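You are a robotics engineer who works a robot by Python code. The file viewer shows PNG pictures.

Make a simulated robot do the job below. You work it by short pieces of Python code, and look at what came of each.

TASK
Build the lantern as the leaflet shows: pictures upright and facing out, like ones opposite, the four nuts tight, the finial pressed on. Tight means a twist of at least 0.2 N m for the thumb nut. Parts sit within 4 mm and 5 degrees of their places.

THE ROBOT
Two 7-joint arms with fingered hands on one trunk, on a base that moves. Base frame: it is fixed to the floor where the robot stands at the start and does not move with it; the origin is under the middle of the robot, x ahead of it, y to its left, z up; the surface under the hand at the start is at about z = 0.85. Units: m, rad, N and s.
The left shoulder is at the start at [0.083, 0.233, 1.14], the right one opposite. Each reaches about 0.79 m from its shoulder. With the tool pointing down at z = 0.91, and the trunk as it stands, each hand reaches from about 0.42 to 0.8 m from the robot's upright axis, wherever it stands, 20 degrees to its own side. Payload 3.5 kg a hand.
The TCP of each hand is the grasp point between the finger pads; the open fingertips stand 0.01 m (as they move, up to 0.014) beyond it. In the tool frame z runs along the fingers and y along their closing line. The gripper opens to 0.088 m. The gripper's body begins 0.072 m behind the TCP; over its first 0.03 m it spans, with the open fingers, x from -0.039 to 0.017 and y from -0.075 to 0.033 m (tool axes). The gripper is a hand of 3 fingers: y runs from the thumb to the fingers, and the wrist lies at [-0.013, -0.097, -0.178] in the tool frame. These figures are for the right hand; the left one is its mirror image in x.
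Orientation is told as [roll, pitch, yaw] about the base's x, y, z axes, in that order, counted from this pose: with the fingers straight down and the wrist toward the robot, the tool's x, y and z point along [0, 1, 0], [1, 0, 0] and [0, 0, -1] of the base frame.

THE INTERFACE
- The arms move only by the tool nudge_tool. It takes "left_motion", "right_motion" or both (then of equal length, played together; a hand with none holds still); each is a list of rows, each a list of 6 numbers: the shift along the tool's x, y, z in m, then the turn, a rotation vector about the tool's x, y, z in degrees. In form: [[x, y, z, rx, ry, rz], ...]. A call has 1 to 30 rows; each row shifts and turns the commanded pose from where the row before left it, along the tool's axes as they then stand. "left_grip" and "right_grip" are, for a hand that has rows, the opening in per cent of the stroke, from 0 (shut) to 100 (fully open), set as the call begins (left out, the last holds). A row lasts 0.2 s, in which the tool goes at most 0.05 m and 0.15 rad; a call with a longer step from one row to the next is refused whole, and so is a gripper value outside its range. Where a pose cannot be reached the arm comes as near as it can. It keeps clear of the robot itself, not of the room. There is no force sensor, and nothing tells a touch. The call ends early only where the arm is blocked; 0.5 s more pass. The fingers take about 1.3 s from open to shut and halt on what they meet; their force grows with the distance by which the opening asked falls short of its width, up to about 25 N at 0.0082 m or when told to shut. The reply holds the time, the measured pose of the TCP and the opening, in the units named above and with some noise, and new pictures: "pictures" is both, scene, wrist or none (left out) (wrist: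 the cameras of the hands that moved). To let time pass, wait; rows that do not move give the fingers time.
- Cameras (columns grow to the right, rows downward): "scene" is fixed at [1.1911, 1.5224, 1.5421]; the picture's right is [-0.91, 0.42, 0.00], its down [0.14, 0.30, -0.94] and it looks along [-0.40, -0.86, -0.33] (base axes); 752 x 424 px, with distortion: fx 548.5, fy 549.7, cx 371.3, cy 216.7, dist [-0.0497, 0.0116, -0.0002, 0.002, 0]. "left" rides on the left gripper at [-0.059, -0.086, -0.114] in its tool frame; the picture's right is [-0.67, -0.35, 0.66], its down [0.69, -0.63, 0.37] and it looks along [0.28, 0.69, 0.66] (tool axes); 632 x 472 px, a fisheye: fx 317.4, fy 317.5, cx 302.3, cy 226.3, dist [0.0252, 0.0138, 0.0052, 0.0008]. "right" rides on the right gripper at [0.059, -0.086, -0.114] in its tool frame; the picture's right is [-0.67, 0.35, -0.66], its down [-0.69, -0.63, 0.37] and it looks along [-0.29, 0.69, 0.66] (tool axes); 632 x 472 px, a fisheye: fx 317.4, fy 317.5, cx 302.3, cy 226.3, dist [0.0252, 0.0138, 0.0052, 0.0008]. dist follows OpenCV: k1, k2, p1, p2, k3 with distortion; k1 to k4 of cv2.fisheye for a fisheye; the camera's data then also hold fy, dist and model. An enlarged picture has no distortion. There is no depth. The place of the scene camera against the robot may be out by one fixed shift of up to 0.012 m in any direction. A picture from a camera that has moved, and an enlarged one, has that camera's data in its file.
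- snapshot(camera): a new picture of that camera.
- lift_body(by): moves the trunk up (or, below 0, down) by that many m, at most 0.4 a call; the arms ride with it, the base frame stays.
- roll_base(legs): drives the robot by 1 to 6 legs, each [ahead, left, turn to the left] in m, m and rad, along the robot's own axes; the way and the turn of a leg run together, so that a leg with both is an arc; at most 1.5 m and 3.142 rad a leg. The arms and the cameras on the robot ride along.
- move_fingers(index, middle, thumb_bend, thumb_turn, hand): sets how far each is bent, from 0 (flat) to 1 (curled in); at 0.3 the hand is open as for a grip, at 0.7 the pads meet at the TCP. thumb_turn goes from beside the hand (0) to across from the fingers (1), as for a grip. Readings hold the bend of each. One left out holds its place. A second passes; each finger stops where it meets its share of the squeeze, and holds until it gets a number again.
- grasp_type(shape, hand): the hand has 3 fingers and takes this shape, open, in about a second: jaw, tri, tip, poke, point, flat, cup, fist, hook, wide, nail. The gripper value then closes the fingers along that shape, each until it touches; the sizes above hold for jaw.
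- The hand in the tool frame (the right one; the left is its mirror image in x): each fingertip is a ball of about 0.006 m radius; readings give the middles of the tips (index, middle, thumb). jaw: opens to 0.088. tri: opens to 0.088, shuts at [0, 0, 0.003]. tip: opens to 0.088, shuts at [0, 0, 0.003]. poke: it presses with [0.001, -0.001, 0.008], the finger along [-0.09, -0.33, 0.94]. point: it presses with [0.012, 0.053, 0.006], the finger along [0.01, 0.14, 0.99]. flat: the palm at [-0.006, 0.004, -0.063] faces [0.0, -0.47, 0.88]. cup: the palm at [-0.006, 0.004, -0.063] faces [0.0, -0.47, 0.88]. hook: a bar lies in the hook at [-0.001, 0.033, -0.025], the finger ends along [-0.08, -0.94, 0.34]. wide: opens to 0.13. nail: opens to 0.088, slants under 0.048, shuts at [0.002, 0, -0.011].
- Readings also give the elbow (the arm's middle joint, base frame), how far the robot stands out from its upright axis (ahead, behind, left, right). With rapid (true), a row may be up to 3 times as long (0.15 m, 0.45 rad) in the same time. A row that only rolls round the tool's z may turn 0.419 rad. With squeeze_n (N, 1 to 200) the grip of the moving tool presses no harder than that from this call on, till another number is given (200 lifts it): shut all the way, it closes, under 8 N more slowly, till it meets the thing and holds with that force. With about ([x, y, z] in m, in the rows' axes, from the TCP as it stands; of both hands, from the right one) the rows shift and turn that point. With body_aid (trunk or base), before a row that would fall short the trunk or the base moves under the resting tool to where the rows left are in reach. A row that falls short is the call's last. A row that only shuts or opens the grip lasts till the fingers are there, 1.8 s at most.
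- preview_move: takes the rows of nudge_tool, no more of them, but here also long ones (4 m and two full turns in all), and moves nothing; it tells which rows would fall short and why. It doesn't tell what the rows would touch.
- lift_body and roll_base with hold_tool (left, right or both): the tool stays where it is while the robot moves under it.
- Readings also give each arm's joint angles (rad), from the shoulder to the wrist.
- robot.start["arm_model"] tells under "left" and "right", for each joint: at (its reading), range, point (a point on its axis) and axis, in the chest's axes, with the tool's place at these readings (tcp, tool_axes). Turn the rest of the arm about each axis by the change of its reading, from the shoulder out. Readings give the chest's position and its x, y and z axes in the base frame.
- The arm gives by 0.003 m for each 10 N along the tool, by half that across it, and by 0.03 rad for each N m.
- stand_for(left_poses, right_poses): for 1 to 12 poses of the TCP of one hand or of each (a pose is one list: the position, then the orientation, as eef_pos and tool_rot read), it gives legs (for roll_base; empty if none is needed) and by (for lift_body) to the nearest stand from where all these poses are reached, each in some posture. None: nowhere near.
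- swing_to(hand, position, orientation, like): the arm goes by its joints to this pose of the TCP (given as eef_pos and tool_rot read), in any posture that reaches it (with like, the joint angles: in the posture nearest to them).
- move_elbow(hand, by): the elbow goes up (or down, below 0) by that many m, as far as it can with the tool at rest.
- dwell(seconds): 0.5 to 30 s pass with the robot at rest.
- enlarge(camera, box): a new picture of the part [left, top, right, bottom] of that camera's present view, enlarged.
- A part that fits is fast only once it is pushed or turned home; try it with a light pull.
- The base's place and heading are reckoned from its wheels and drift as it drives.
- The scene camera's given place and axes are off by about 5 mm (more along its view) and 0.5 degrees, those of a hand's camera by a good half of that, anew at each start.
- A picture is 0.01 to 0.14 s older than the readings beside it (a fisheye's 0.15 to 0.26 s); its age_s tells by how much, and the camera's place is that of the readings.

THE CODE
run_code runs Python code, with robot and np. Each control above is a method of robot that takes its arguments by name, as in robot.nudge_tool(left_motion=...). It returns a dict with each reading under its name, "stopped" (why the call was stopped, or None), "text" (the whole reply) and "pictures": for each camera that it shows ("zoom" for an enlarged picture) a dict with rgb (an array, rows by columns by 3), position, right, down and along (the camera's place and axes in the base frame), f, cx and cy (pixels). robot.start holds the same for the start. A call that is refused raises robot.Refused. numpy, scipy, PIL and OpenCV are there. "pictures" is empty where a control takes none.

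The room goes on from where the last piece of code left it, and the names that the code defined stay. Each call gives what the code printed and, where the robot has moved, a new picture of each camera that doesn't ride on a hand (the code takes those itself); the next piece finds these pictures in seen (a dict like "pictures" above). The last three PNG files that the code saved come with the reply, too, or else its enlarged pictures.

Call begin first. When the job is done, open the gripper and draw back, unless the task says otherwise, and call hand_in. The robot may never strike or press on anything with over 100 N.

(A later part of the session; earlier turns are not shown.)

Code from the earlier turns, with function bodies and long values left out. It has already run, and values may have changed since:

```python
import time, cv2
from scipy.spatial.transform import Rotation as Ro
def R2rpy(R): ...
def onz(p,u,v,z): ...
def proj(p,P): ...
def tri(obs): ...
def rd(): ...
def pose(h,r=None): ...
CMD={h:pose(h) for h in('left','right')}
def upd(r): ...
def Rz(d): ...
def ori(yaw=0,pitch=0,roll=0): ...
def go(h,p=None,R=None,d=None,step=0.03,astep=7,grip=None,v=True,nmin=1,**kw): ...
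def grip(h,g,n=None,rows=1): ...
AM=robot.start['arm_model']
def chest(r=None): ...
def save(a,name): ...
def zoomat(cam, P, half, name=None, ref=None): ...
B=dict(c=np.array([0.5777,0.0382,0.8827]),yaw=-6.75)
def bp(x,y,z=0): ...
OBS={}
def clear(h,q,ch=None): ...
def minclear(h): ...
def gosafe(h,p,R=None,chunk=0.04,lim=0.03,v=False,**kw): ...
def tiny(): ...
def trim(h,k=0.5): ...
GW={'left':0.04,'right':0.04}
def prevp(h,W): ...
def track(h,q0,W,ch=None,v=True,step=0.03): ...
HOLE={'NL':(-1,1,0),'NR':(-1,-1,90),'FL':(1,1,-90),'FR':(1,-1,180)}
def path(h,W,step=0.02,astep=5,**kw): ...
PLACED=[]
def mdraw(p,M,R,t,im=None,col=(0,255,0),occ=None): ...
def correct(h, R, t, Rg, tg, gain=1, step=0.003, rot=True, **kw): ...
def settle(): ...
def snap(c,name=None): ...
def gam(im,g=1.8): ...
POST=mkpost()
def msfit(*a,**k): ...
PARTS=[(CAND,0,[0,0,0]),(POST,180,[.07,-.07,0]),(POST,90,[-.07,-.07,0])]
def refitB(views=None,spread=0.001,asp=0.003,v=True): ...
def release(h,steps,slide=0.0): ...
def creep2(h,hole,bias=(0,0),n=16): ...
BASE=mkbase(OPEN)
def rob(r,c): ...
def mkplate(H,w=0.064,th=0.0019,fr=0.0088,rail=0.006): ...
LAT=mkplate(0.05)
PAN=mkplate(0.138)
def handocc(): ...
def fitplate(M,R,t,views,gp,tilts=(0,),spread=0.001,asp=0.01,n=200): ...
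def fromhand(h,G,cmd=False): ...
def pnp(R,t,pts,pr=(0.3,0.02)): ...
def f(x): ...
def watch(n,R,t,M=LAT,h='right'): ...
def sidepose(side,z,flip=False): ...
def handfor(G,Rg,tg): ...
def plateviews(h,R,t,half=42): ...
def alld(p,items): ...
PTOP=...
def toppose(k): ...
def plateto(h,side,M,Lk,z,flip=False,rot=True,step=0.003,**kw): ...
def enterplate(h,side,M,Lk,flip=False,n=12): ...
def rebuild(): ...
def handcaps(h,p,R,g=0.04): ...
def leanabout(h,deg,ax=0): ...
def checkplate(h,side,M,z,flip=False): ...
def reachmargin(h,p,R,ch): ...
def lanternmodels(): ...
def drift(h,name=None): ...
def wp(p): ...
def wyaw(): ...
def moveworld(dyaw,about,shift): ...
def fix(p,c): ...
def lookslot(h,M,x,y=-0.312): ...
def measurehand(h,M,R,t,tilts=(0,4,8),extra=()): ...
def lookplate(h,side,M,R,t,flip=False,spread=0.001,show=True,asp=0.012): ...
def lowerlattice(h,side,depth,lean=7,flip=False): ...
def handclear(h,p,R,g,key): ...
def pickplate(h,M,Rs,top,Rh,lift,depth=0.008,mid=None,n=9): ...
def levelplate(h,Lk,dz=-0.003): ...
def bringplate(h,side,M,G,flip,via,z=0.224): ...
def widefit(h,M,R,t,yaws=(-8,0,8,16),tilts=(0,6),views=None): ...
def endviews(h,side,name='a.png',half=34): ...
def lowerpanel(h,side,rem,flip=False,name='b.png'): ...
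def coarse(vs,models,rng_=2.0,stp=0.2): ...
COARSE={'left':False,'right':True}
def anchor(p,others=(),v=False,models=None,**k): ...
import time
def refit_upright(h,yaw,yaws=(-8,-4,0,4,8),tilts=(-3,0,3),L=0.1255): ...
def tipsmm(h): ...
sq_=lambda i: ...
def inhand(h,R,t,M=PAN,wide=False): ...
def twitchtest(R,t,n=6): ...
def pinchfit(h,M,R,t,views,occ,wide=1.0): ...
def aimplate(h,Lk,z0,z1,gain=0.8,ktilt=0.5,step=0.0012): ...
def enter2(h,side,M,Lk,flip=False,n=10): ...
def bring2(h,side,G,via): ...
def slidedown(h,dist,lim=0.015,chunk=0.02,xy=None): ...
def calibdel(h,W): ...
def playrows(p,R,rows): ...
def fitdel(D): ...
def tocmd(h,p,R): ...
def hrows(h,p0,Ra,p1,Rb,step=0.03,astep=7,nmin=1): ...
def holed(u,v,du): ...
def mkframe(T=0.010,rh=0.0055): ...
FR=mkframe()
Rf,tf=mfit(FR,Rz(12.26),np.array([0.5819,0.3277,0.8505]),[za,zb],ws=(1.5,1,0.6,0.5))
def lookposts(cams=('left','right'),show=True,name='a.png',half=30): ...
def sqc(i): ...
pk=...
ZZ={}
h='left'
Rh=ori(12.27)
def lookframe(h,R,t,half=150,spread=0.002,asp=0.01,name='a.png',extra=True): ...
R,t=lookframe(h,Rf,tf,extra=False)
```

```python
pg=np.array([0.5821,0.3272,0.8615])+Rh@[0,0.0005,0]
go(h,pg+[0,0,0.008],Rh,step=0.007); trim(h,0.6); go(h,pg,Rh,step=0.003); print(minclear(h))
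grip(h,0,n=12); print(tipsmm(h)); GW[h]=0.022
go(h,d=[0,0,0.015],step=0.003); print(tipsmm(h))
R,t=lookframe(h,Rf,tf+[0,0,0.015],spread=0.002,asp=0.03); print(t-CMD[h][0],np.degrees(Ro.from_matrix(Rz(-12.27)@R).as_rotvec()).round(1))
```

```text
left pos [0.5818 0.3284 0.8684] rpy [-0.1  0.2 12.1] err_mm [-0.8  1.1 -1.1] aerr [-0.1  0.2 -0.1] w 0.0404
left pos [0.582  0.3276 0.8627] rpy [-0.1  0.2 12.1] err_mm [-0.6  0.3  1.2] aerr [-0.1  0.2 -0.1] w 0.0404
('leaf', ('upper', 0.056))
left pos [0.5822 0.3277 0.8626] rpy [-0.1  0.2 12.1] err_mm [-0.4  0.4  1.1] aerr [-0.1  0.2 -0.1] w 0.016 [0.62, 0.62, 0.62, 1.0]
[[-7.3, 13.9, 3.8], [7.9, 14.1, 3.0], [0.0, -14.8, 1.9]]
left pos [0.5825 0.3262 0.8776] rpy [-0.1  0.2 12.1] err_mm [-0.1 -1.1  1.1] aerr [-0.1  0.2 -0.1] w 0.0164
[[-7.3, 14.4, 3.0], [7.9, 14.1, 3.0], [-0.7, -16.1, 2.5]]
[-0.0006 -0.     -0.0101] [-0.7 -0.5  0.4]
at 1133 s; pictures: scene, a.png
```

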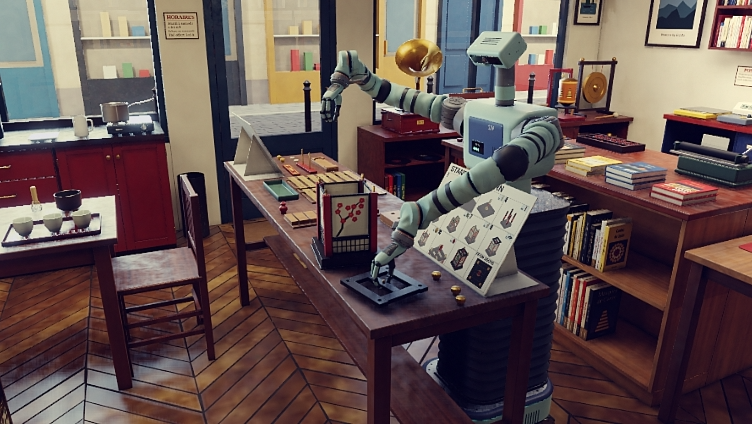

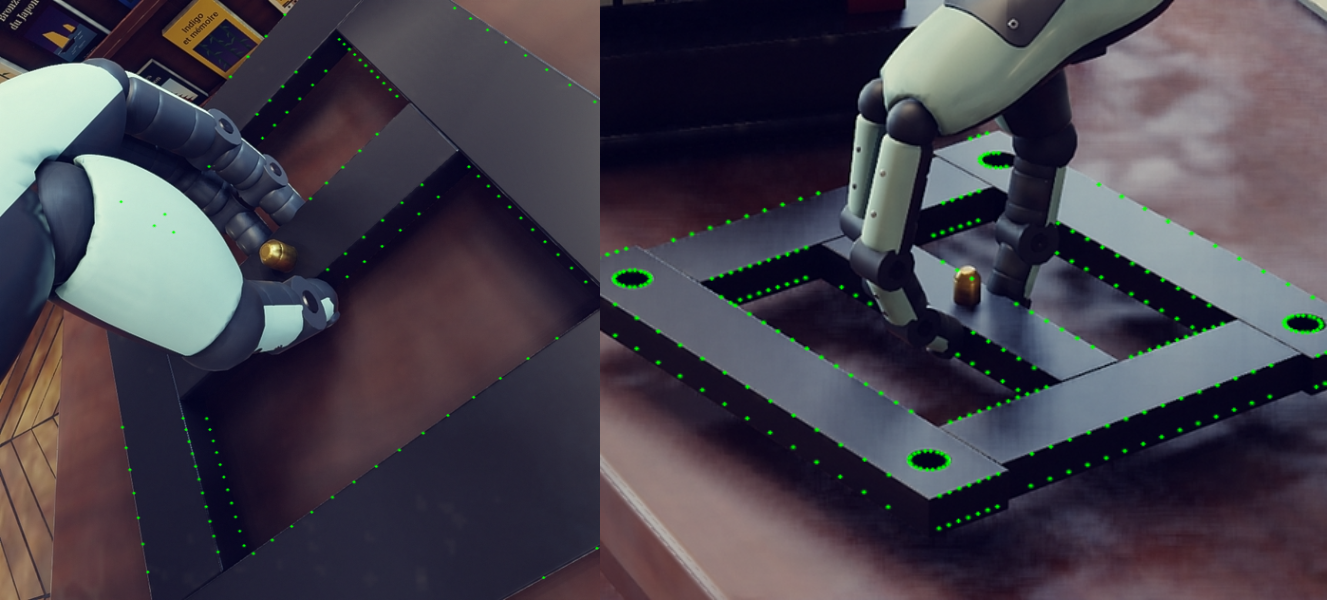

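```python
upd(robot.dwell(seconds=3)); R2,t2=lookframe(h,R,t,spread=0.001,asp=0.01); print((t2-t)*1e3,np.degrees(Ro.from_matrix(R2@R.T).as_rotvec()).round(1),tipsmm(h))
assert np.linalg.norm(t2-t)<0.0015
G=(CMD[h][1].T@R2,CMD[h][1].T@(t2-CMD[h][0])); print(G[1])
Rg=Rz(B['yaw']); ph,Rh=handfor(G,Rg,bp(0,0,0.232)); print(ph,np.degrees(R2rpy(Rh)))
W=[(CMD[h][0]+[0,0,0.08],CMD[h][1]),([0.582,0.32,1.15],Rh),(ph+[0,0,0.02],Rh),(ph,Rh)]
if prevp(h,W): path(h,W,step=0.015,astep=3)
trim(h,0.6); R,t=fromhand(h,G,True); R,t=lookframe(h,R,t,spread=0.002,asp=0.015); print(Rz(-B['yaw'])@(t-bp(0,0,0.21))*1e3,np.degrees(Ro.from_matrix(Rg.T@R).as_rotvec()).round(1),tipsmm(h))
```

```text
[-0.4292 -1.0691 -0.4845] [-0.   0.1  0. ] [[-7.3, 14.4, 3.0], [7.9, 14.1, 3.0], [-0.7, -16.1, 2.5]]
[-0.0009 -0.0016  0.0105]
[0.5763 0.0496 1.1283] [  0.6936   0.4661 -11.7057]
9 rows: every row is in reach | left 
   [1.543, 1.049, -1.772, 1.637, 1.215, -1.031, 1.773] ('lant', ('cam', 0.09)) 0.0164
   [1.84, 1.244, -1.637, 1.621, 1.848, -1.093, 0.93] ('chest', ('upper', 0.13)) 0.0164
   [2.011, 0.559, -1.663, 1.325, 1.831, -1.227, 1.421] ('chest', ('upper', 0.077)) 0.0152
   [1.983, 0.552, -1.677, 1.344, 1.784, -1.199, 1.447] ('lant', ('f2', 0.07)) 0.0158
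left pos [0.5814 0.0495 1.1298] rpy [  0.9   0.5 -11.3] err_mm [ 5.1 -0.1  1.5] aerr [0.2 0.  0.4] w 0.0158
[ 2.9169  0.8435 23.5043] [0.7 0.5 0.5] [[-7.1, 13.8, 2.8], [7.9, 14.1, 3.0], [-0.2, -15.6, 2.2]]
at 1147 s; pictures: scene, a.png
```

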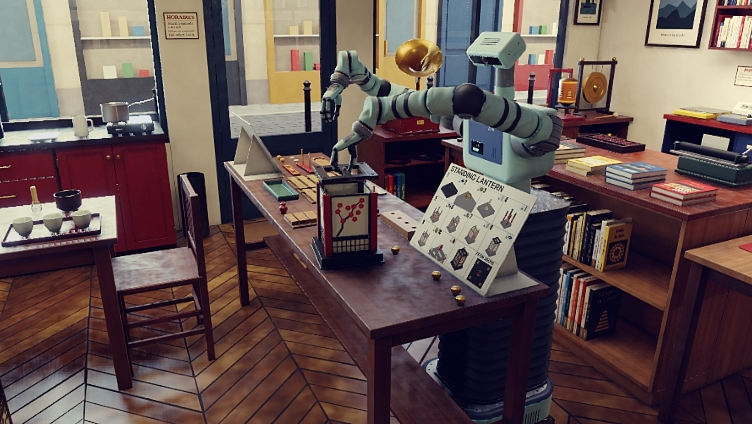

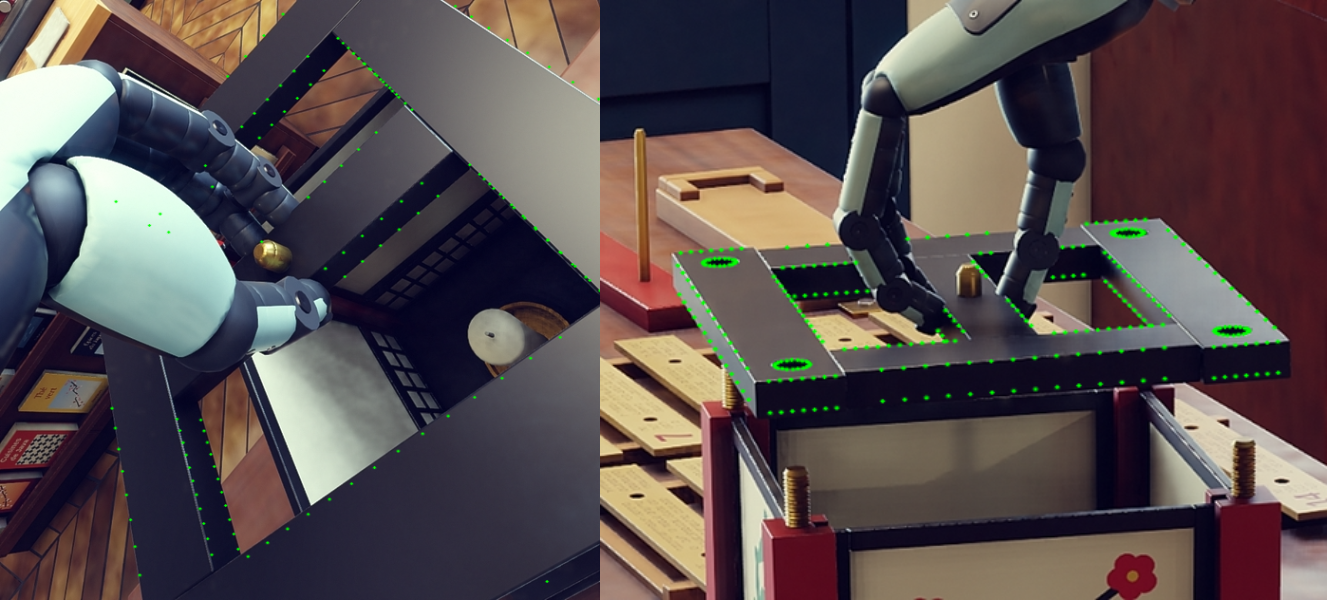

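```python
gosafe('right',[0.43,-0.125,1.10],ori(60))
def lookfr(R,t,spread=0.0015,asp=0.01,show=True):
    refitB(v=False); keep=PLACED[:]; ms=[x for x in keep if x[0] is not LAT]; PLACED.append((FR,R,t)); occ=handocc()
    try:
        pr=snap('right'); zr=zoomat('right',bp(0,0,0.185),135,None,pr); pl=snap('left'); zl=zoomat('left',t+[0,0,0.01],150,None,pl); zs=zoomat('scene',bp(0,0,0.2),26)
        vr=anchor(pr,[zr],models=ms); vl=anchor(pl,[zl],models=ms)
        vs=[vr[1],zs,vl[0]]
        R1,t1=msfit(FR,R,t,vs[:2],spread=spread,aspread=asp,n=250,top=3,pr=(0.05,0.004),occ=occ)
        R2,t2=msfit(FR,R1,t1,vl,spread=spread,aspread=asp/2,n=150,top=2,pr=(0.05,0.004),occ=occ)
        Rb=Rz(B['yaw']); print()
        for nm,r,tt in(('ext',R1,t1),('own',R2,t2)): print('  ',nm,(Rb.T@(tt-bp(0,0,0.21))*1e3).round(1),np.degrees(Ro.from_matrix(Rb.T@r).as_rotvec()).round(1))
        if show:
            def dr(p,R,t):
                im=mdraw(p,FR,R,t,None,occ=occ)
                for m,r,tt in ms:
                    if m is POST or m is PAN: im=mdraw(p,m,r,tt,im,(0,255,255),occ=occ)
                return im
            save(np.hstack([cv2.resize(dr(vr[1],R1,t1),(600,600),interpolation=cv2.INTER_AREA),cv2.resize(dr(zs,R1,t1)[:,100:650],(784,600))]),'a.png'); save(dr(vl[0],R2,t2),'b.png')
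    finally: PLACED[:]=keep
    return R1,t1,R2,t2
t0=time.time(); R,t,R2,t2=lookfr(R,t); print(time.time()-t0)
```

```text
right pos [ 0.43   -0.1261  1.0997] rpy [ 0.1 -0.3 59.8] err_mm [ 0.  -1.1 -0.3] aerr [ 0.3 -0.1 -0.2] w 0.0154 ('lant', ('knuck', 0.089))
  coarse [-0.07  0.35 -0.41] [-3.7  2.   0.9] 1.16 0.81  coarse [ 0.04  1.11 -0.06] [2.1 0.7 2.4] 1.1 0.62
   ext [ 3.5  4.8 24.7] [ 0.7  0.7 -0.2]
   own [ 2.7  1.3 24.9] [0.5 2.  0. ]
22.49236488342285
at 1152 s; pictures: scene, a.png, b.png
```

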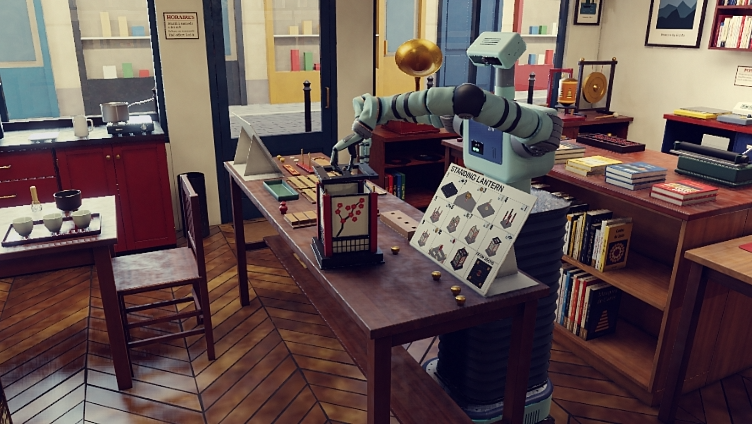

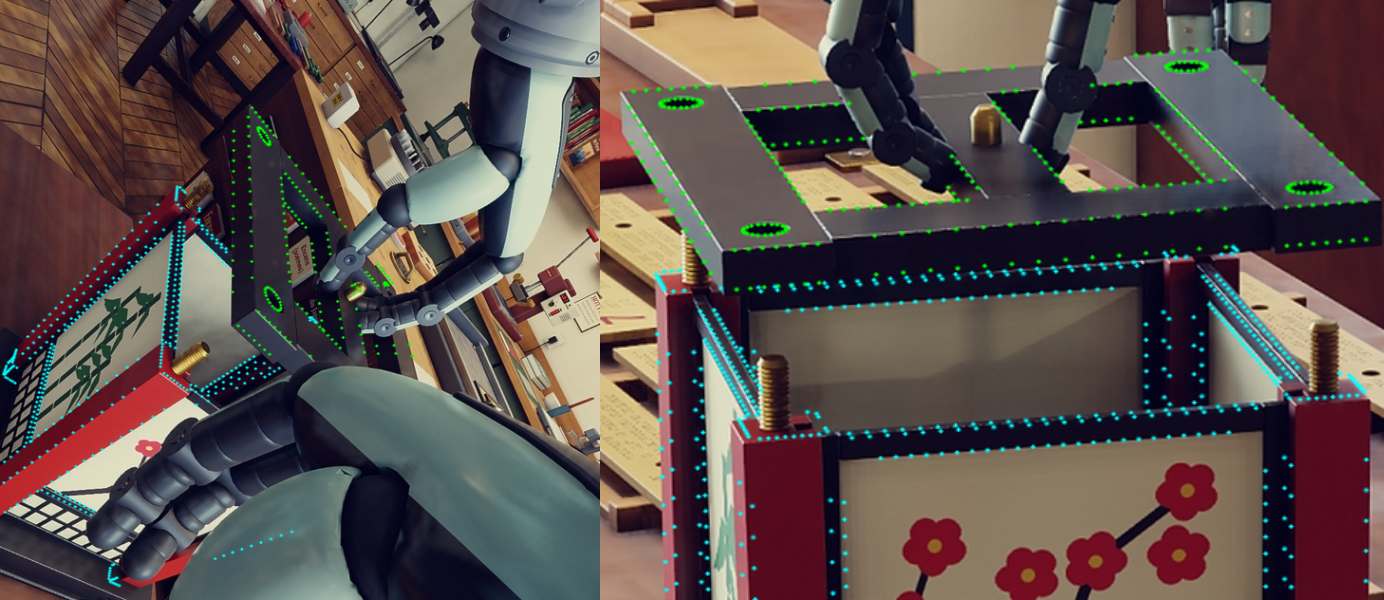

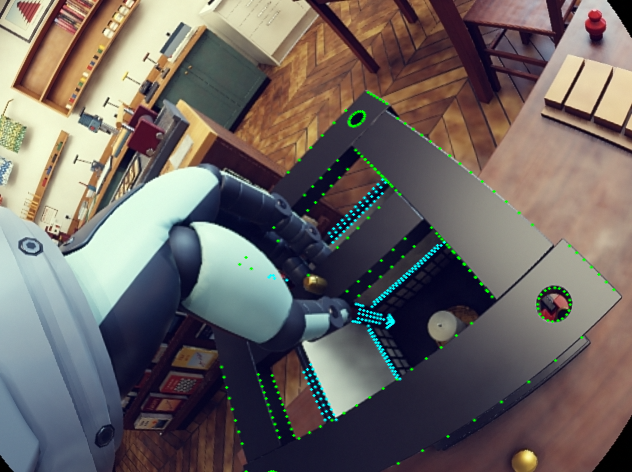

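```python
gosafe('right',[0.445,-0.165,1.09],ori(33))
Rb=Rz(B['yaw']); Rm=Rb@Ro.from_rotvec(np.radians([0.6,0.7,0])).as_matrix()
correct(h,Rm,bp(0.003,0.0025,0.2345),Rb,bp(0.0008,0,0.217),step=0.004)
R,t,R2,t2=lookfr(Rb,bp(0.0008,0,0.217))
def holeview(name='c.png'):
    pl=snap('left'); pr=snap('right'); c=toppose('NR')[1]+[0,0,0.02]
    ims=[zoomat('left',c,32,None,pl),zoomat('right',c,30,None,pr),zoomat('right',toppose('NL')[1]+[0,0,0.02],22,None,pr),zoomat('right',toppose('FR')[1]+[0,0,0.02],22,None,pr)]
    save(np.hstack([cv2.resize(gam(sqc(i['rgb']),1.5),(380,380),interpolation=cv2.INTER_AREA) for i in ims]),name); return ims
HV=holeview()
```

```text
right pos [ 0.4455 -0.1651  1.0902] rpy [ 0.4 -0.4 32.9] err_mm [ 0.5 -0.1  0.2] aerr [ 0.6 -0.1 -0.1] w 0.0154 ('lant', ('f1', 0.12))
left pos [0.5776 0.0483 1.1116] rpy [ -0.   -0.2 -11.3] err_mm [ 1.   0.7 -0.1] aerr [-0.2  0.   0.2] w 0.0158
  coarse [ 0.13  0.28 -0.02] [-1.2 -0.1  0.4] 1.18 1.0  coarse [0.47 0.68 0.8 ] [ 1.6 -1.2  1.4] 0.96 0.7
   ext [1.2 0.1 6. ] [ 0.   0.1 -0.3]
   own [1.6 0.  5. ] [0.5 0.9 1.1]
at 1156 s; pictures: scene, a.png, b.png, c.png
```

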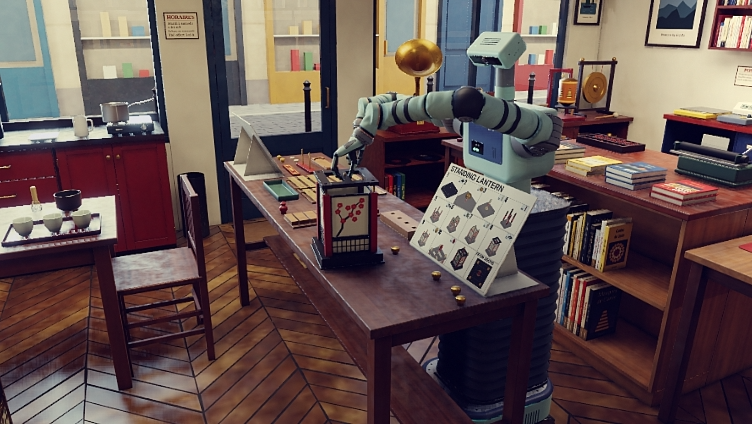

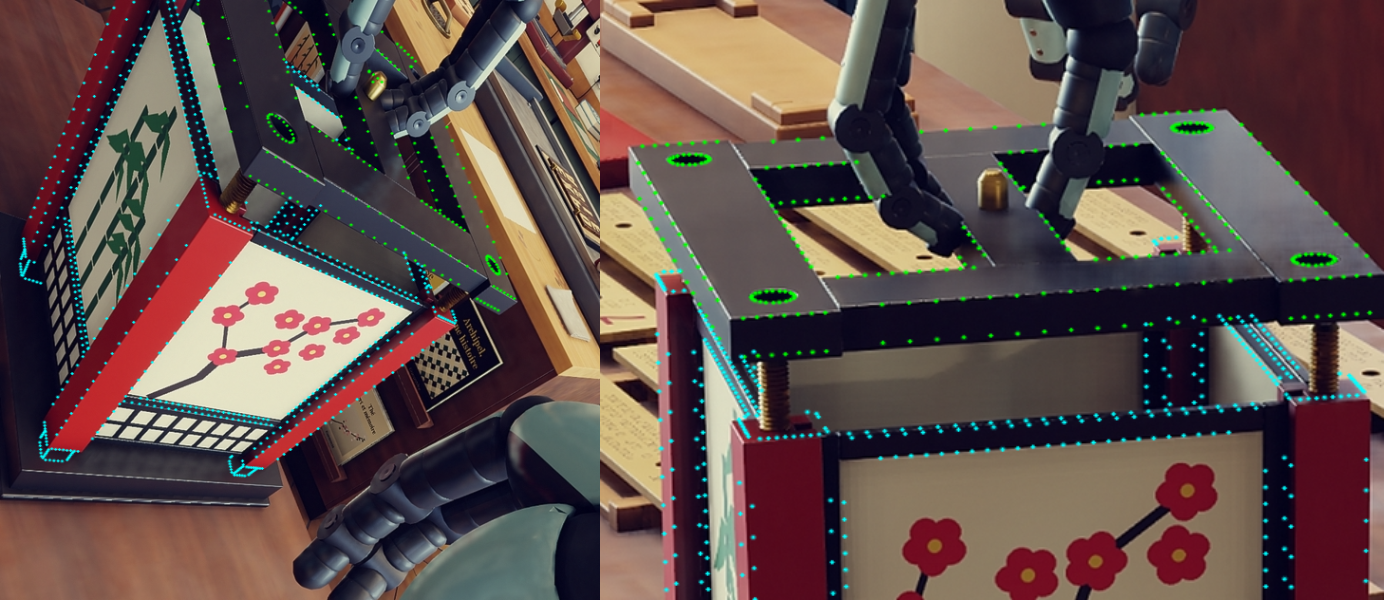

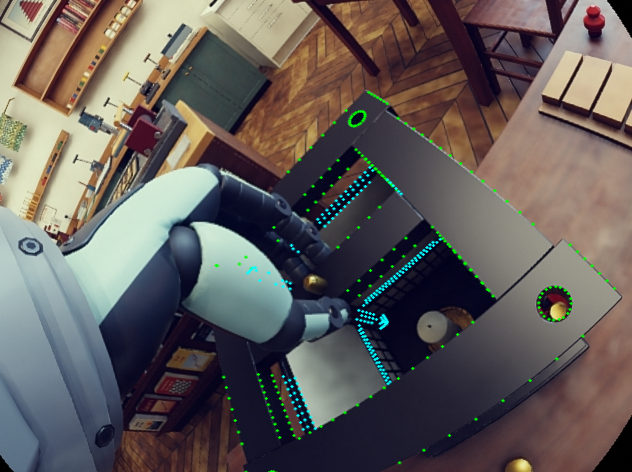

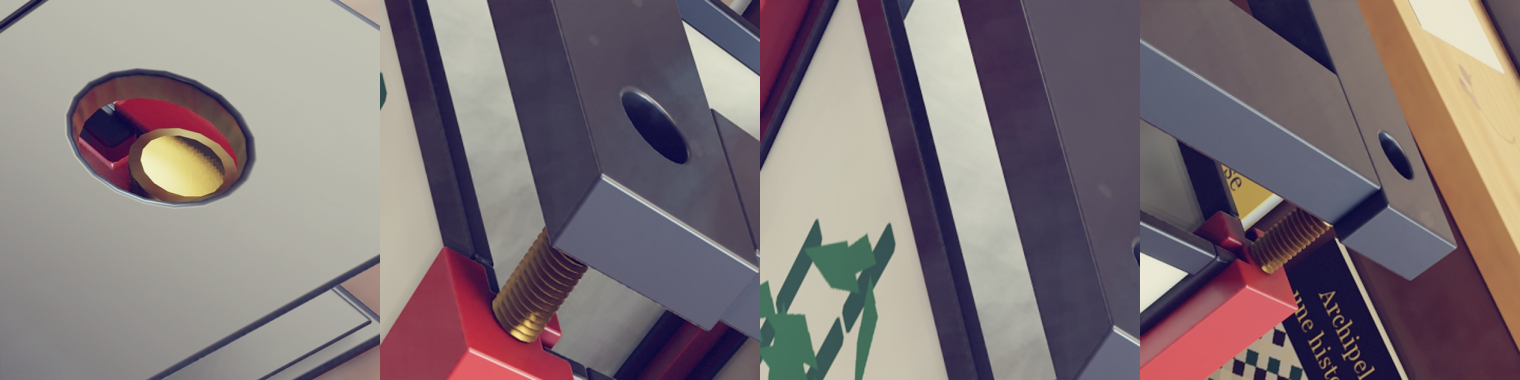

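```python
def tilepix(z,u,v,n=380):
    H,W=z['rgb'].shape[:2]; s=H/n; return (u+.5)*s-.5+(W-H)//2,(v+.5)*s-.5
zf=pose(h)[0][2]-0.0003
a=onz(HV[0],*tilepix(HV[0],161,137),zf); b=onz(HV[0],*tilepix(HV[0],182,165),zf-0.016); print('stud - hole (base axes)',(Rb.T@(b-a)*1e3).round(1))
a=onz(HV[0],*tilepix(HV[0],67,125),zf); b=onz(HV[0],*tilepix(HV[0],256,150),zf); print('hole dia',np.linalg.norm(a-b))
a=onz(HV[0],*tilepix(HV[0],129,160),zf-0.017); b=onz(HV[0],*tilepix(HV[0],238,174),zf-0.017); print('stud dia',np.linalg.norm(a-b))
```

```text
stud - hole (base axes) [ -1.2  -1.2 -16. ]
hole dia 0.012011790022303865
stud dia 0.007710300029775112
at 1156 s; pictures: none, as the robot has not moved
```

```python
go(h,d=Rb@[-0.0003,-0.0005,-0.004],step=0.002); go(h,d=[0,0,-0.006],step=0.0015); print(tipsmm(h))
R,t,R2,t2=lookfr(Rb,bp(0.001,-0.0005,0.206),spread=0.002,asp=0.02); HV=holeview()
```

```text
left pos [0.5777 0.0467 1.1073] rpy [ -0.   -0.2 -11.3] err_mm [ 1.5 -0.5 -0.4] aerr [-0.2  0.   0.2] w 0.0158
left pos [0.577  0.0465 1.1009] rpy [ -0.   -0.2 -11.3] err_mm [ 0.8 -0.7 -0.8] aerr [-0.2  0.   0.2] w 0.0158
[[-7.1, 13.8, 2.8], [7.9, 14.1, 3.0], [-0.2, -15.6, 2.2]]
  coarse [-0.04  0.48 -0.11] [0.3 1.4 0.9] 1.22 1.0  coarse [0.6  1.16 0.47] [0.8 0.3 0.9] 0.98 0.6
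   ext [ 0.9 -0.1 -3.9] [-0.1  0.2 -0.3]
   own [ 0.2 -0.  -6.2] [0.5 1.4 0.7]
at 1158 s; pictures: scene, a.png, b.png, c.png
```

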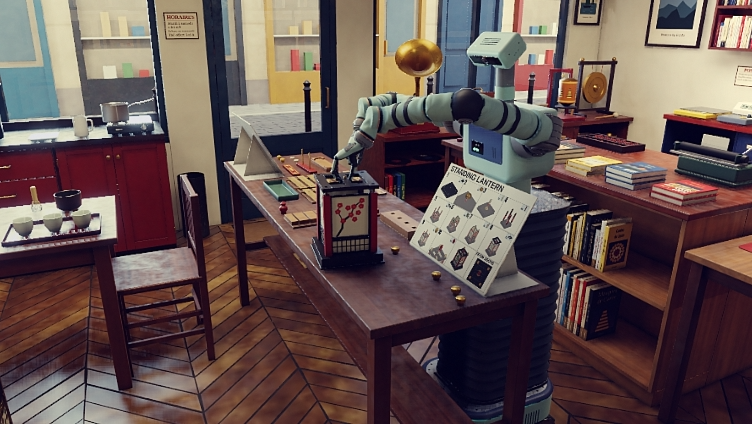

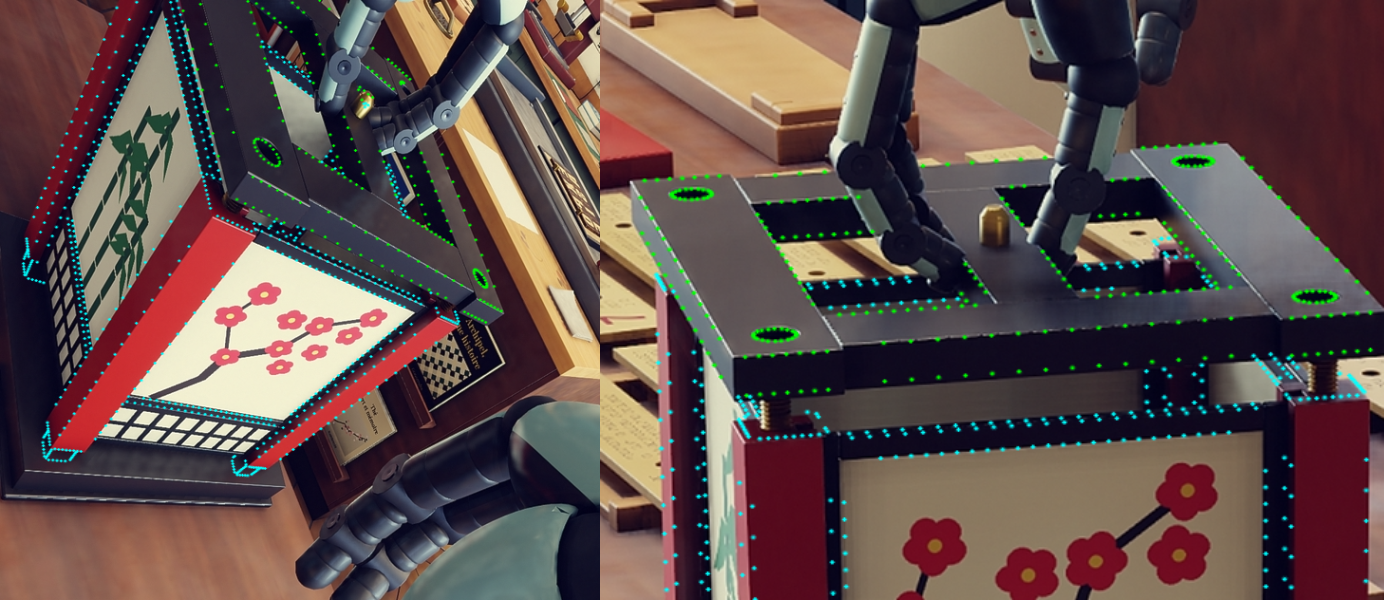

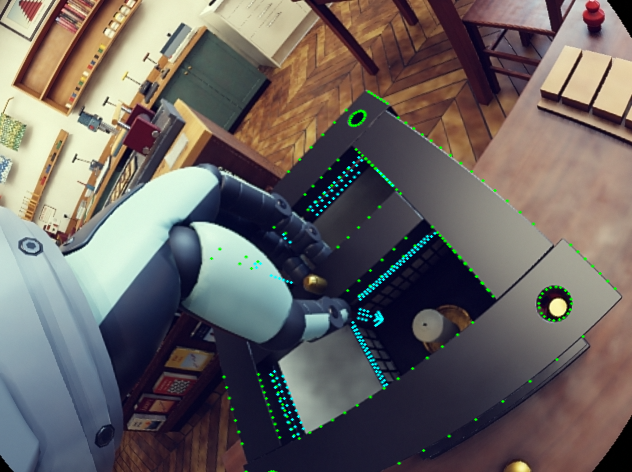

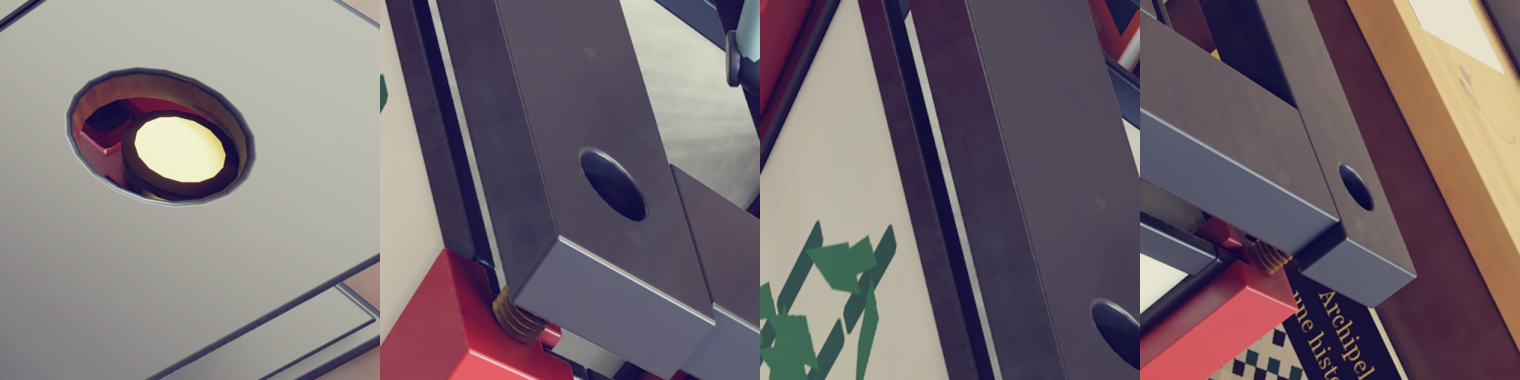

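```python
go(h,d=Rb@[-0.0003,-0.0003,-0.0137],step=0.002); print(tipsmm(h))
release(h,[20,30,42]); GW[h]=0.037
go(h,d=[0,0,0.035],step=0.007)
R,t,R2,t2=lookfr(Rb,bp(0.0005,-0.0005,0.192),spread=0.0015,asp=0.01)
zoomat('scene',bp(0,0,0.195),26,'c.png')
```

```text
left pos [0.5766 0.0454 1.0887] rpy [ -0.   -0.2 -11.3] err_mm [ 0.7 -1.5  0.7] aerr [-0.2  0.   0.2] w 0.0165
[[-7.1, 13.8, 2.8], [7.7, 14.4, 2.3], [-0.2, -15.6, 2.2]]
  open 20 0.0188 [ 14.3  15.3 -18.4]
  open 30 0.0253 [ 19.5  19.4 -20.2]
  open 42 0.0345 [ 24.8  24.1 -25.1]
base moved [ 0. -0. -0.] 0.01 -> [0.5749 0.0491 0.8857] -11.26
left pos [0.5761 0.0461 1.1213] rpy [ -0.   -0.2 -11.3] err_mm [ 0.2 -0.8 -1.7] aerr [-0.2  0.   0.2] w 0.0345
  coarse [ 0.06  0.23 -0.03] [-1.   0.1  0.3] 1.18 1.02  coarse [0.29 2.18 0.96] [ 1.2  0.8 -0.2] 0.97 0.7
   ext [ -0.2  -1.  -17.2] [-0.  -0.3  0.3]
   own [ -1.   -0.5 -20.4] [ 0.1 -1.1  1.4]
at 1165 s; pictures: scene, a.png, b.png, c.png
```

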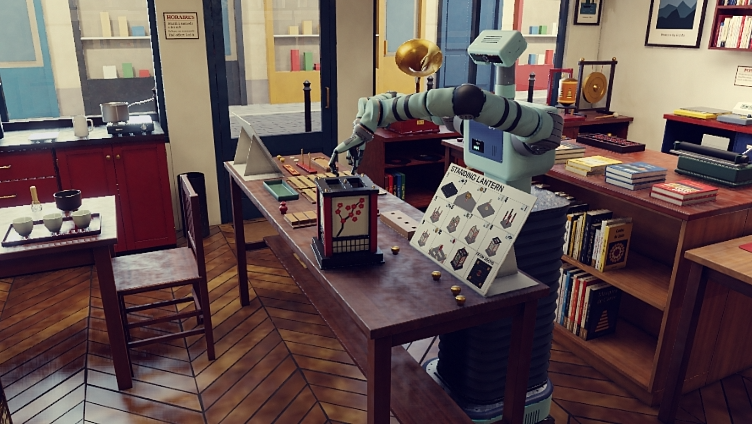

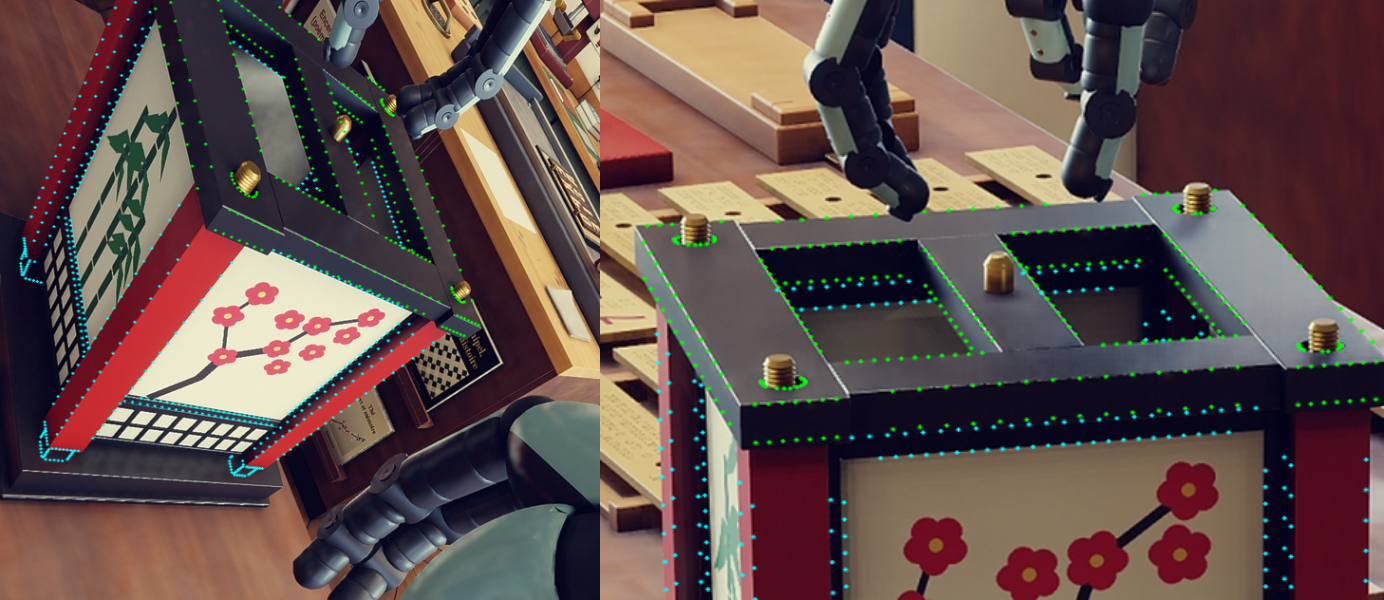

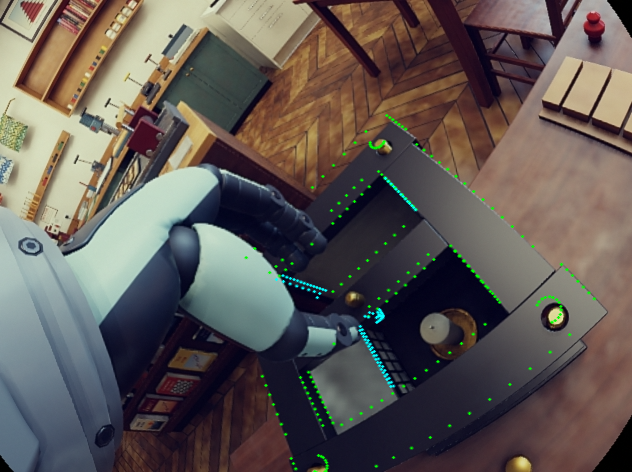

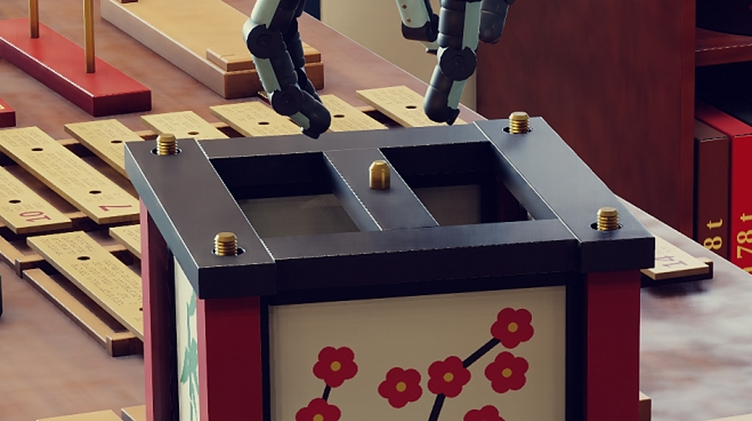

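```python
PARTS.append((FR,0,[0,0,0.1925])); 
_rebuild0=rebuild
def rebuild():
    _rebuild0(); fr=[list(bp(x,s*0.084,0.203)) for x in np.arange(-0.084,0.085,0.012) for s in(1,-1)]+[list(bp(s*0.084,y,0.203)) for y in np.arange(-0.084,0.085,0.012) for s in(1,-1)]
    OBS['lant']=np.r_[OBS['lant'],fr]
rebuild()
h='left'; go(h,d=[0,0,0.05]); gosafe(h,[0.54,0.33,1.15],ori(-45)); gosafe(h,[0.46,0.30,1.0],ori(-85))
pl=snap('left'); save(pl['rgb'],'a.png')
NUT=[wp([x,y,0.871]) for x,y in[(0.428,0.105),(0.408,0.321),(0.411,0.426),(0.431,0.478)]]
ims=[zoomat('scene',n-[0,0,0.008],9)['rgb'] for n in NUT]; save(np.hstack([cv2.resize(gam(sqc(i),1.4),(380,380)) for i in ims]),'b.png')
zoomat('left',NUT[1]-[0,0,0.008],45,'c.png',pl); print(rd()[h+'_joint angles'],rd()[h+'_elbow'])
```

```text
left pos [0.5764 0.0461 1.1737] rpy [ -0.   -0.2 -11.3] err_mm [ 0.5 -0.8  0.7] aerr [-0.2  0.   0.2] w 0.0345
left pos [0.5375 0.329  1.1489] rpy [  0.1   0.1 -44.9] err_mm [-2.5 -1.  -1.1] aerr [0.1 0.  0.1] w 0.0345 ('leaf', ('upper', 0.127))
left pos [0.4591 0.2982 0.9975] rpy [ -0.1  -0.2 -85.1] err_mm [-0.9 -1.8 -2.5] aerr [-0.2  0.1 -0.1] w 0.0345 ('leaf', ('upper', 0.076))
[1.21, 1.281, -1.276, 1.724, 2.416, -1.094, -0.726] [0.2299, 0.5555, 1.2434]
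at 1180 s; pictures: scene, a.png, b.png, c.png
```

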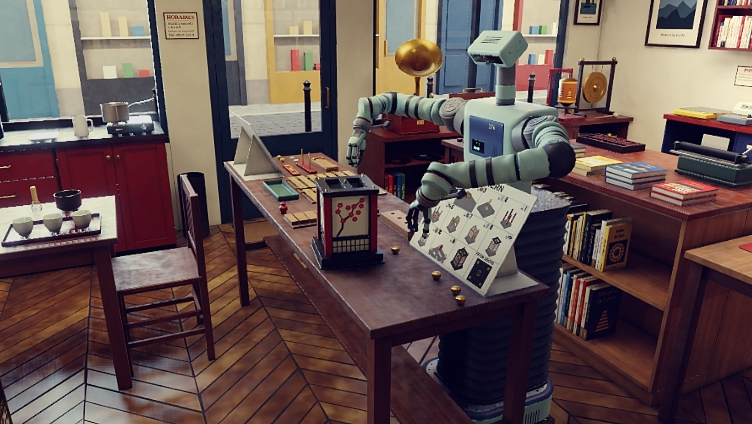

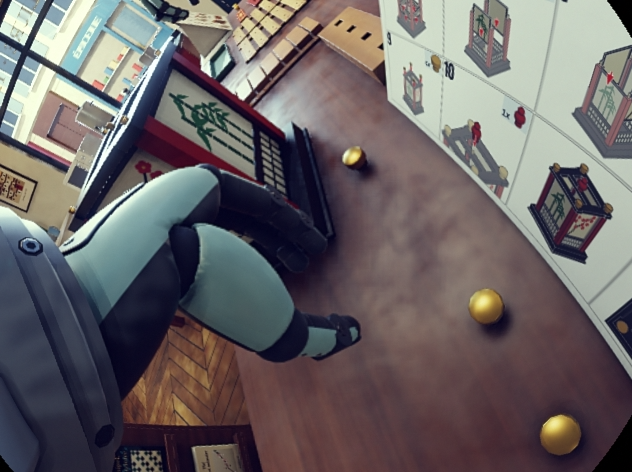

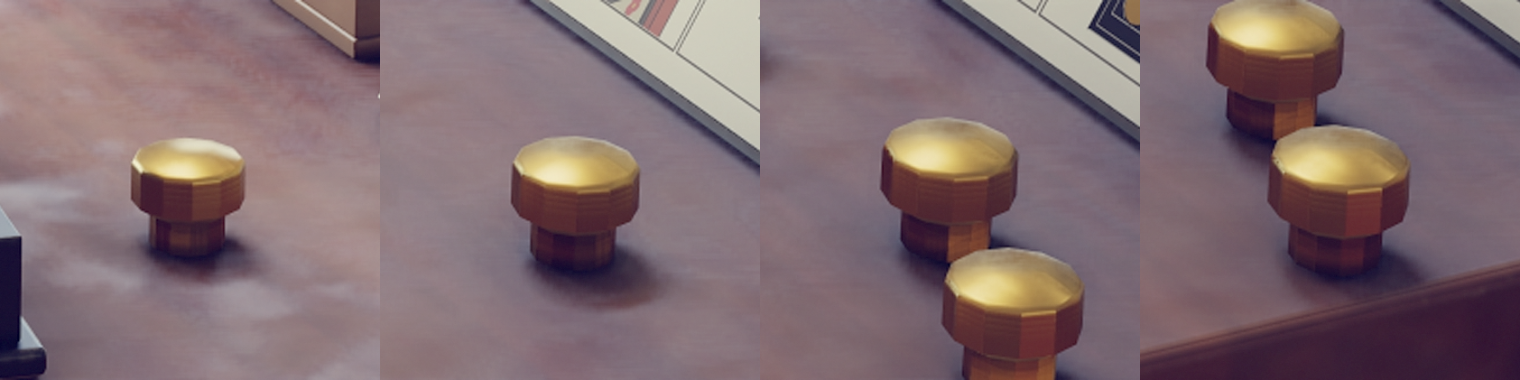

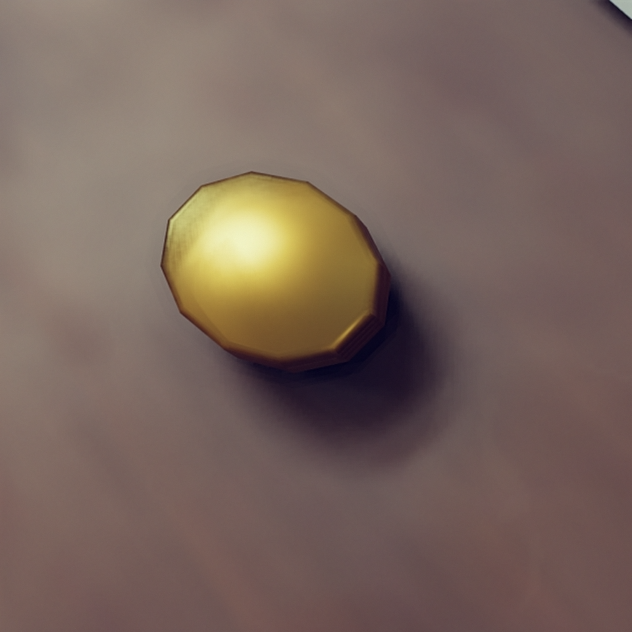

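```python
zs=[zoomat('scene',n-[0,0,0.008],9) for n in NUT]; zl=zoomat('left',NUT[1]-[0,0,0.008],45,None,pl); tiny()
z=zs[1]; T_=lambda u,v:tilepix(z,u-380,v)
V=[(252,172),(309,182),(358,217),(381,260),(374,312),(330,351),(280,362),(226,349),(181,311),(161,266),(168,220),(201,185)]
for zt in(0.869,0.871,0.873):
    P=np.array([onz(zl,u,v,zt) for u,v in V]); c=P.mean(0); r=np.linalg.norm((P-c)[:,:2],axis=1); print(zt,c,r.mean(),r.std(),proj(z,c)[0], T_(575,160))
c,e=tri([(zl,277,266),(z,*T_(575,161))]); print(c,e)
d=np.linalg.norm(c-z['position']); s=d/z['f']*z['rgb'].shape[0]/380; el=np.arcsin((z['position'][2]-c[2])/d); print('mm/px',s*1e3,np.degrees(el))
print('head',128*s,'neck',86*s,'head h',47*s/np.cos(el))
for zz_ in(0.85,0.8505,0.86,0.861): print(zz_,(proj(z,[c[0],c[1],zz_])[0]-[(z['rgb'].shape[1]-z['rgb'].shape[0])//2,0])*380/z['rgb'].shape[0]+[380,0])
```

```text
0.869 [0.4078 0.3218 0.869 ] 0.013369330172748295 0.00012492608581327524 [382.6782 182.527 ] (381.0934210526316, 177.31710526315788)
0.871 [0.4077 0.3222 0.871 ] 0.013259236372590764 0.00012389734410756274 [384.8205 173.891 ] (381.0934210526316, 177.31710526315788)
0.873 [0.4076 0.3227 0.873 ] 0.013149142572433234 0.00012286860240184663 [386.9655 165.2439] (381.0934210526316, 177.31710526315788)
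[0.4074 0.3222 0.8698] [0.0009, 0.0009]
mm/px 0.21516522399149657 25.005223703780697
head 0.02754114867091156 neck 0.018504209263268706 head h 0.011158676625317419
0.85 [575.5961 246.2784]
0.8505 [575.6864 244.156 ]
0.86 [577.4051 203.7447]
0.861 [577.5864 199.4815]
at 1180 s; pictures: t.png
```

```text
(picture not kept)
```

```python
def stud(k): return bp(HOLE[k][0]*0.07,HOLE[k][1]*0.07,0.21)
def yawscan(h,q0,p,y0,dirn,lim=0.15):
    q=np.array(q0,float); rg=np.array(AM[h]['range']); out=[]; ch=chest()
    ends,bad,l,w=track(h,q,[(p,ori(y0))],v=False); q=ends[-1]
    for y in np.arange(y0,y0+dirn*330,dirn*10):
        ends,bad,l,w=track(h,q,[(p,ori(y))],v=False); qn=ends[-1]; c=clear(h,qn); k=min(('leaf','chest'),key=lambda k:c[k][1])
        if bad>0.002 or l<lim or c[k][1]<0.03 or np.abs(qn-q).max()>0.5: return y-dirn*10,q.round(2),('err',round(bad,3),'lim',round(l,2),k,c[k],round(np.abs(qn-q).max(),2))
        q=qn
    return y,q.round(2),None
qL=[1.9,0.56,-1.6,1.35,1.8,-1.2,1.43]
for k in HOLE:
    p=stud(k)+[0,0,0.014]; print(k,p); print('   +',yawscan('left',qL,p,-10,1)); print('   -',yawscan('left',qL,p,-10,-1))
print(np.array(AM['left']['range']).round(2).tolist())
q=rd()['left_joint angles']
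for n in NUT:
    for y in(-85,-110):
        print(n,y); track('left',q,[(n+[0,0,0.1],ori(y)),(n-[0,0,0.003],ori(y))])
```

```text
NL [0.5198 0.1312 1.1097]
   + (np.int64(60), array([ 2.2 ,  0.4 , -2.02,  1.39,  2.34, -1.79,  2.81]), ('err', np.float64(0.0), 'lim', np.float64(0.09), 'chest', ('upper', 0.053), np.float64(0.16)))
   - (np.int64(-100), array([ 1.55,  0.77, -1.21,  1.26,  2.61, -1.49, -0.59]), ('err', np.float64(0.0), 'lim', np.float64(0.14), 'leaf', ('upper', 0.086), np.float64(0.18)))
NR [ 0.4926 -0.0061  1.1097]
   + (np.int64(40), array([ 2.23,  0.12, -1.9 ,  1.19,  2.28, -1.73,  2.61]), ('err', np.float64(0.0), 'lim', np.float64(0.29), 'chest', ('upper', 0.024), np.float64(0.16)))
   - (np.int64(-120), array([ 1.64,  0.3 , -1.1 ,  0.86,  2.65, -1.76, -0.68]), ('err', np.float64(0.0), 'lim', np.float64(0.09), 'chest', ('upper', 0.06), np.float64(0.23)))
FL [0.6571 0.104  1.1097]
   + (np.int64(40), array([ 1.88,  0.11, -1.76,  0.46,  1.95, -1.66,  1.95]), ('err', np.float64(0.031), 'lim', np.float64(0.16), 'chest', ('upper', 0.04), np.float64(0.17)))
   - (np.int64(-60), array([ 1.63,  0.42, -1.14,  0.61,  2.22, -1.3 , -0.26]), ('err', np.float64(0.009), 'lim', np.float64(0.16), 'chest', ('upper', 0.064), np.float64(0.41)))
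FR [ 0.6299 -0.0333  1.1097]
   + (np.int64(0), array([ 1.9 ,  0.02, -1.6 ,  0.53,  1.8 , -1.29,  1.36]), ('err', np.float64(0.005), 'lim', np.float64(0.16), 'chest', ('upper', 0.02), np.float64(0.34)))
   - (np.int64(-50), array([ 1.75,  0.13, -1.23,  0.5 ,  2.02, -1.13,  0.1 ]), ('err', np.float64(0.01), 'lim', np.float64(0.16), 'chest', ('upper', 0.041), np.float64(0.37)))
[[-1.15, 2.97], [-0.4, 2.57], [-2.57, 2.57], [0.03, 2.51], [-2.86, 2.86], [-2.86, 2.86], [-3.0, 3.0]]
[0.4288 0.1073 0.871 ] -85
    [ 1.37  0.88 -1.45  1.82  1.93 -0.79 -0.21] elb [0.31 0.46 1.22] err 0.0 lim 0.51 (0.04, 'lant', 'hand')
    [ 1.19  0.75 -1.49  1.65  1.8  -0.67 -0.37] elb [0.31 0.45 1.15] err 0.0 lim 0.51 (0.021, 'leaf', 'upper')
[0.4288 0.1073 0.871 ] -110
    [ 1.33  0.77 -1.33  1.6   2.35 -1.17 -0.74] elb [0.32 0.44 1.2 ] err 0.0 lim 0.47 (0.012, 'lant', 'hand')
    [ 1.16  0.64 -1.37  1.42  2.24 -1.08 -0.92] elb [0.31 0.42 1.14] err 0.0 lim 0.47 (0.01, 'leaf', 'upper')
[0.4088 0.3233 0.871 ] -85
    [ 1.06  1.42 -1.26  1.89  2.41 -0.98 -0.86] elb [0.19 0.58 1.24] err 0.0 lim 0.45 (0.078, 'leaf', 'upper')
    [ 0.9   1.25 -1.3   1.72  2.3  -0.85 -1.04] elb [0.2  0.57 1.18] err 0.0 lim 0.45 (0.042, 'leaf', 'upper')
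[0.4088 0.3233 0.871 ] -110
    [ 1.11  1.29 -1.24  1.7   2.62 -1.4  -1.11] elb [0.22 0.56 1.22] err 0.0 lim 0.24 (0.066, 'leaf', 'upper')
    [ 0.95  1.13 -1.27  1.53  2.49 -1.28 -1.29] elb [0.23 0.55 1.17] err 0.0 lim 0.24 (0.019, 'leaf', 'upper')
[0.4118 0.4283 0.871 ] -85
    [ 0.95  1.54 -1.2   1.67  2.69 -1.2  -1.15] elb [0.15 0.6  1.25] err 0.0 lim 0.18 (0.08, 'leaf', 'upper')
    [ 0.81  1.36 -1.24  1.5   2.61 -1.07 -1.35] elb [0.17 0.59 1.19] err 0.0 lim 0.18 (0.053, 'leaf', 'f1')
[0.4118 0.4283 0.871 ] -110
    [ 1.04  1.4  -1.22  1.5   2.8  -1.62 -1.31] elb [0.19 0.58 1.23] err 0.0 lim 0.07 (0.077, 'leaf', 'upper')
    [ 0.89  1.22 -1.24  1.32  2.68 -1.49 -1.5 ] elb [0.21 0.57 1.18] err 0.0 lim 0.07 (0.036, 'leaf', 'upper')
[0.4318 0.4803 0.871 ] -85
    [ 0.95  1.5  -1.19  1.43  2.8  -1.38 -1.24] elb [0.16 0.59 1.24] err 0.0 lim 0.06 (0.079, 'leaf', 'upper')
    [ 0.82  1.31 -1.22  1.25  2.74 -1.27 -1.43] elb [0.18 0.58 1.18] err 0.0 lim 0.06 (0.053, 'leaf', 'upper')
[0.4318 0.4803 0.871 ] -110
    [ 0.94  1.32 -1.02  1.24  2.83 -1.9  -1.29] elb [0.2  0.58 1.21] err 0.0 lim 0.03 (0.062, 'leaf', 'upper')
    [ 0.82  1.13 -1.03  1.03  2.69 -1.79 -1.49] elb [0.21 0.55 1.15] err 0.0 lim 0.03 (0.013, 'leaf', 'upper')
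at 1180 s; pictures: none, as the robot has not moved
```

```python
h='left'; n2=np.array([0.4077,0.3222,0.850])
gosafe(h,n2+[0,0,0.06],ori(-80),lim=0.025); trim(h,0.7); print(tipsmm(h))
pl=snap(h); zl=zoomat(h,n2+[0,0,0.012],60,'a.png',pl); zs=zoomat('scene',n2+[0,0,0.025],14,'b.png')
```

```text
left pos [0.4058 0.3183 0.9095] rpy [  0.1  -0.1 -79.9] err_mm [-1.9 -3.9 -0.5] aerr [-0.  -0.1  0.1] w 0.0345 ('leaf', ('fore', 0.056))
[[-7.7, 24.8, 5.0], [6.7, 24.1, 4.3], [0.2, -25.1, 3.2]]
at 1183 s; pictures: scene, a.png, b.png
```

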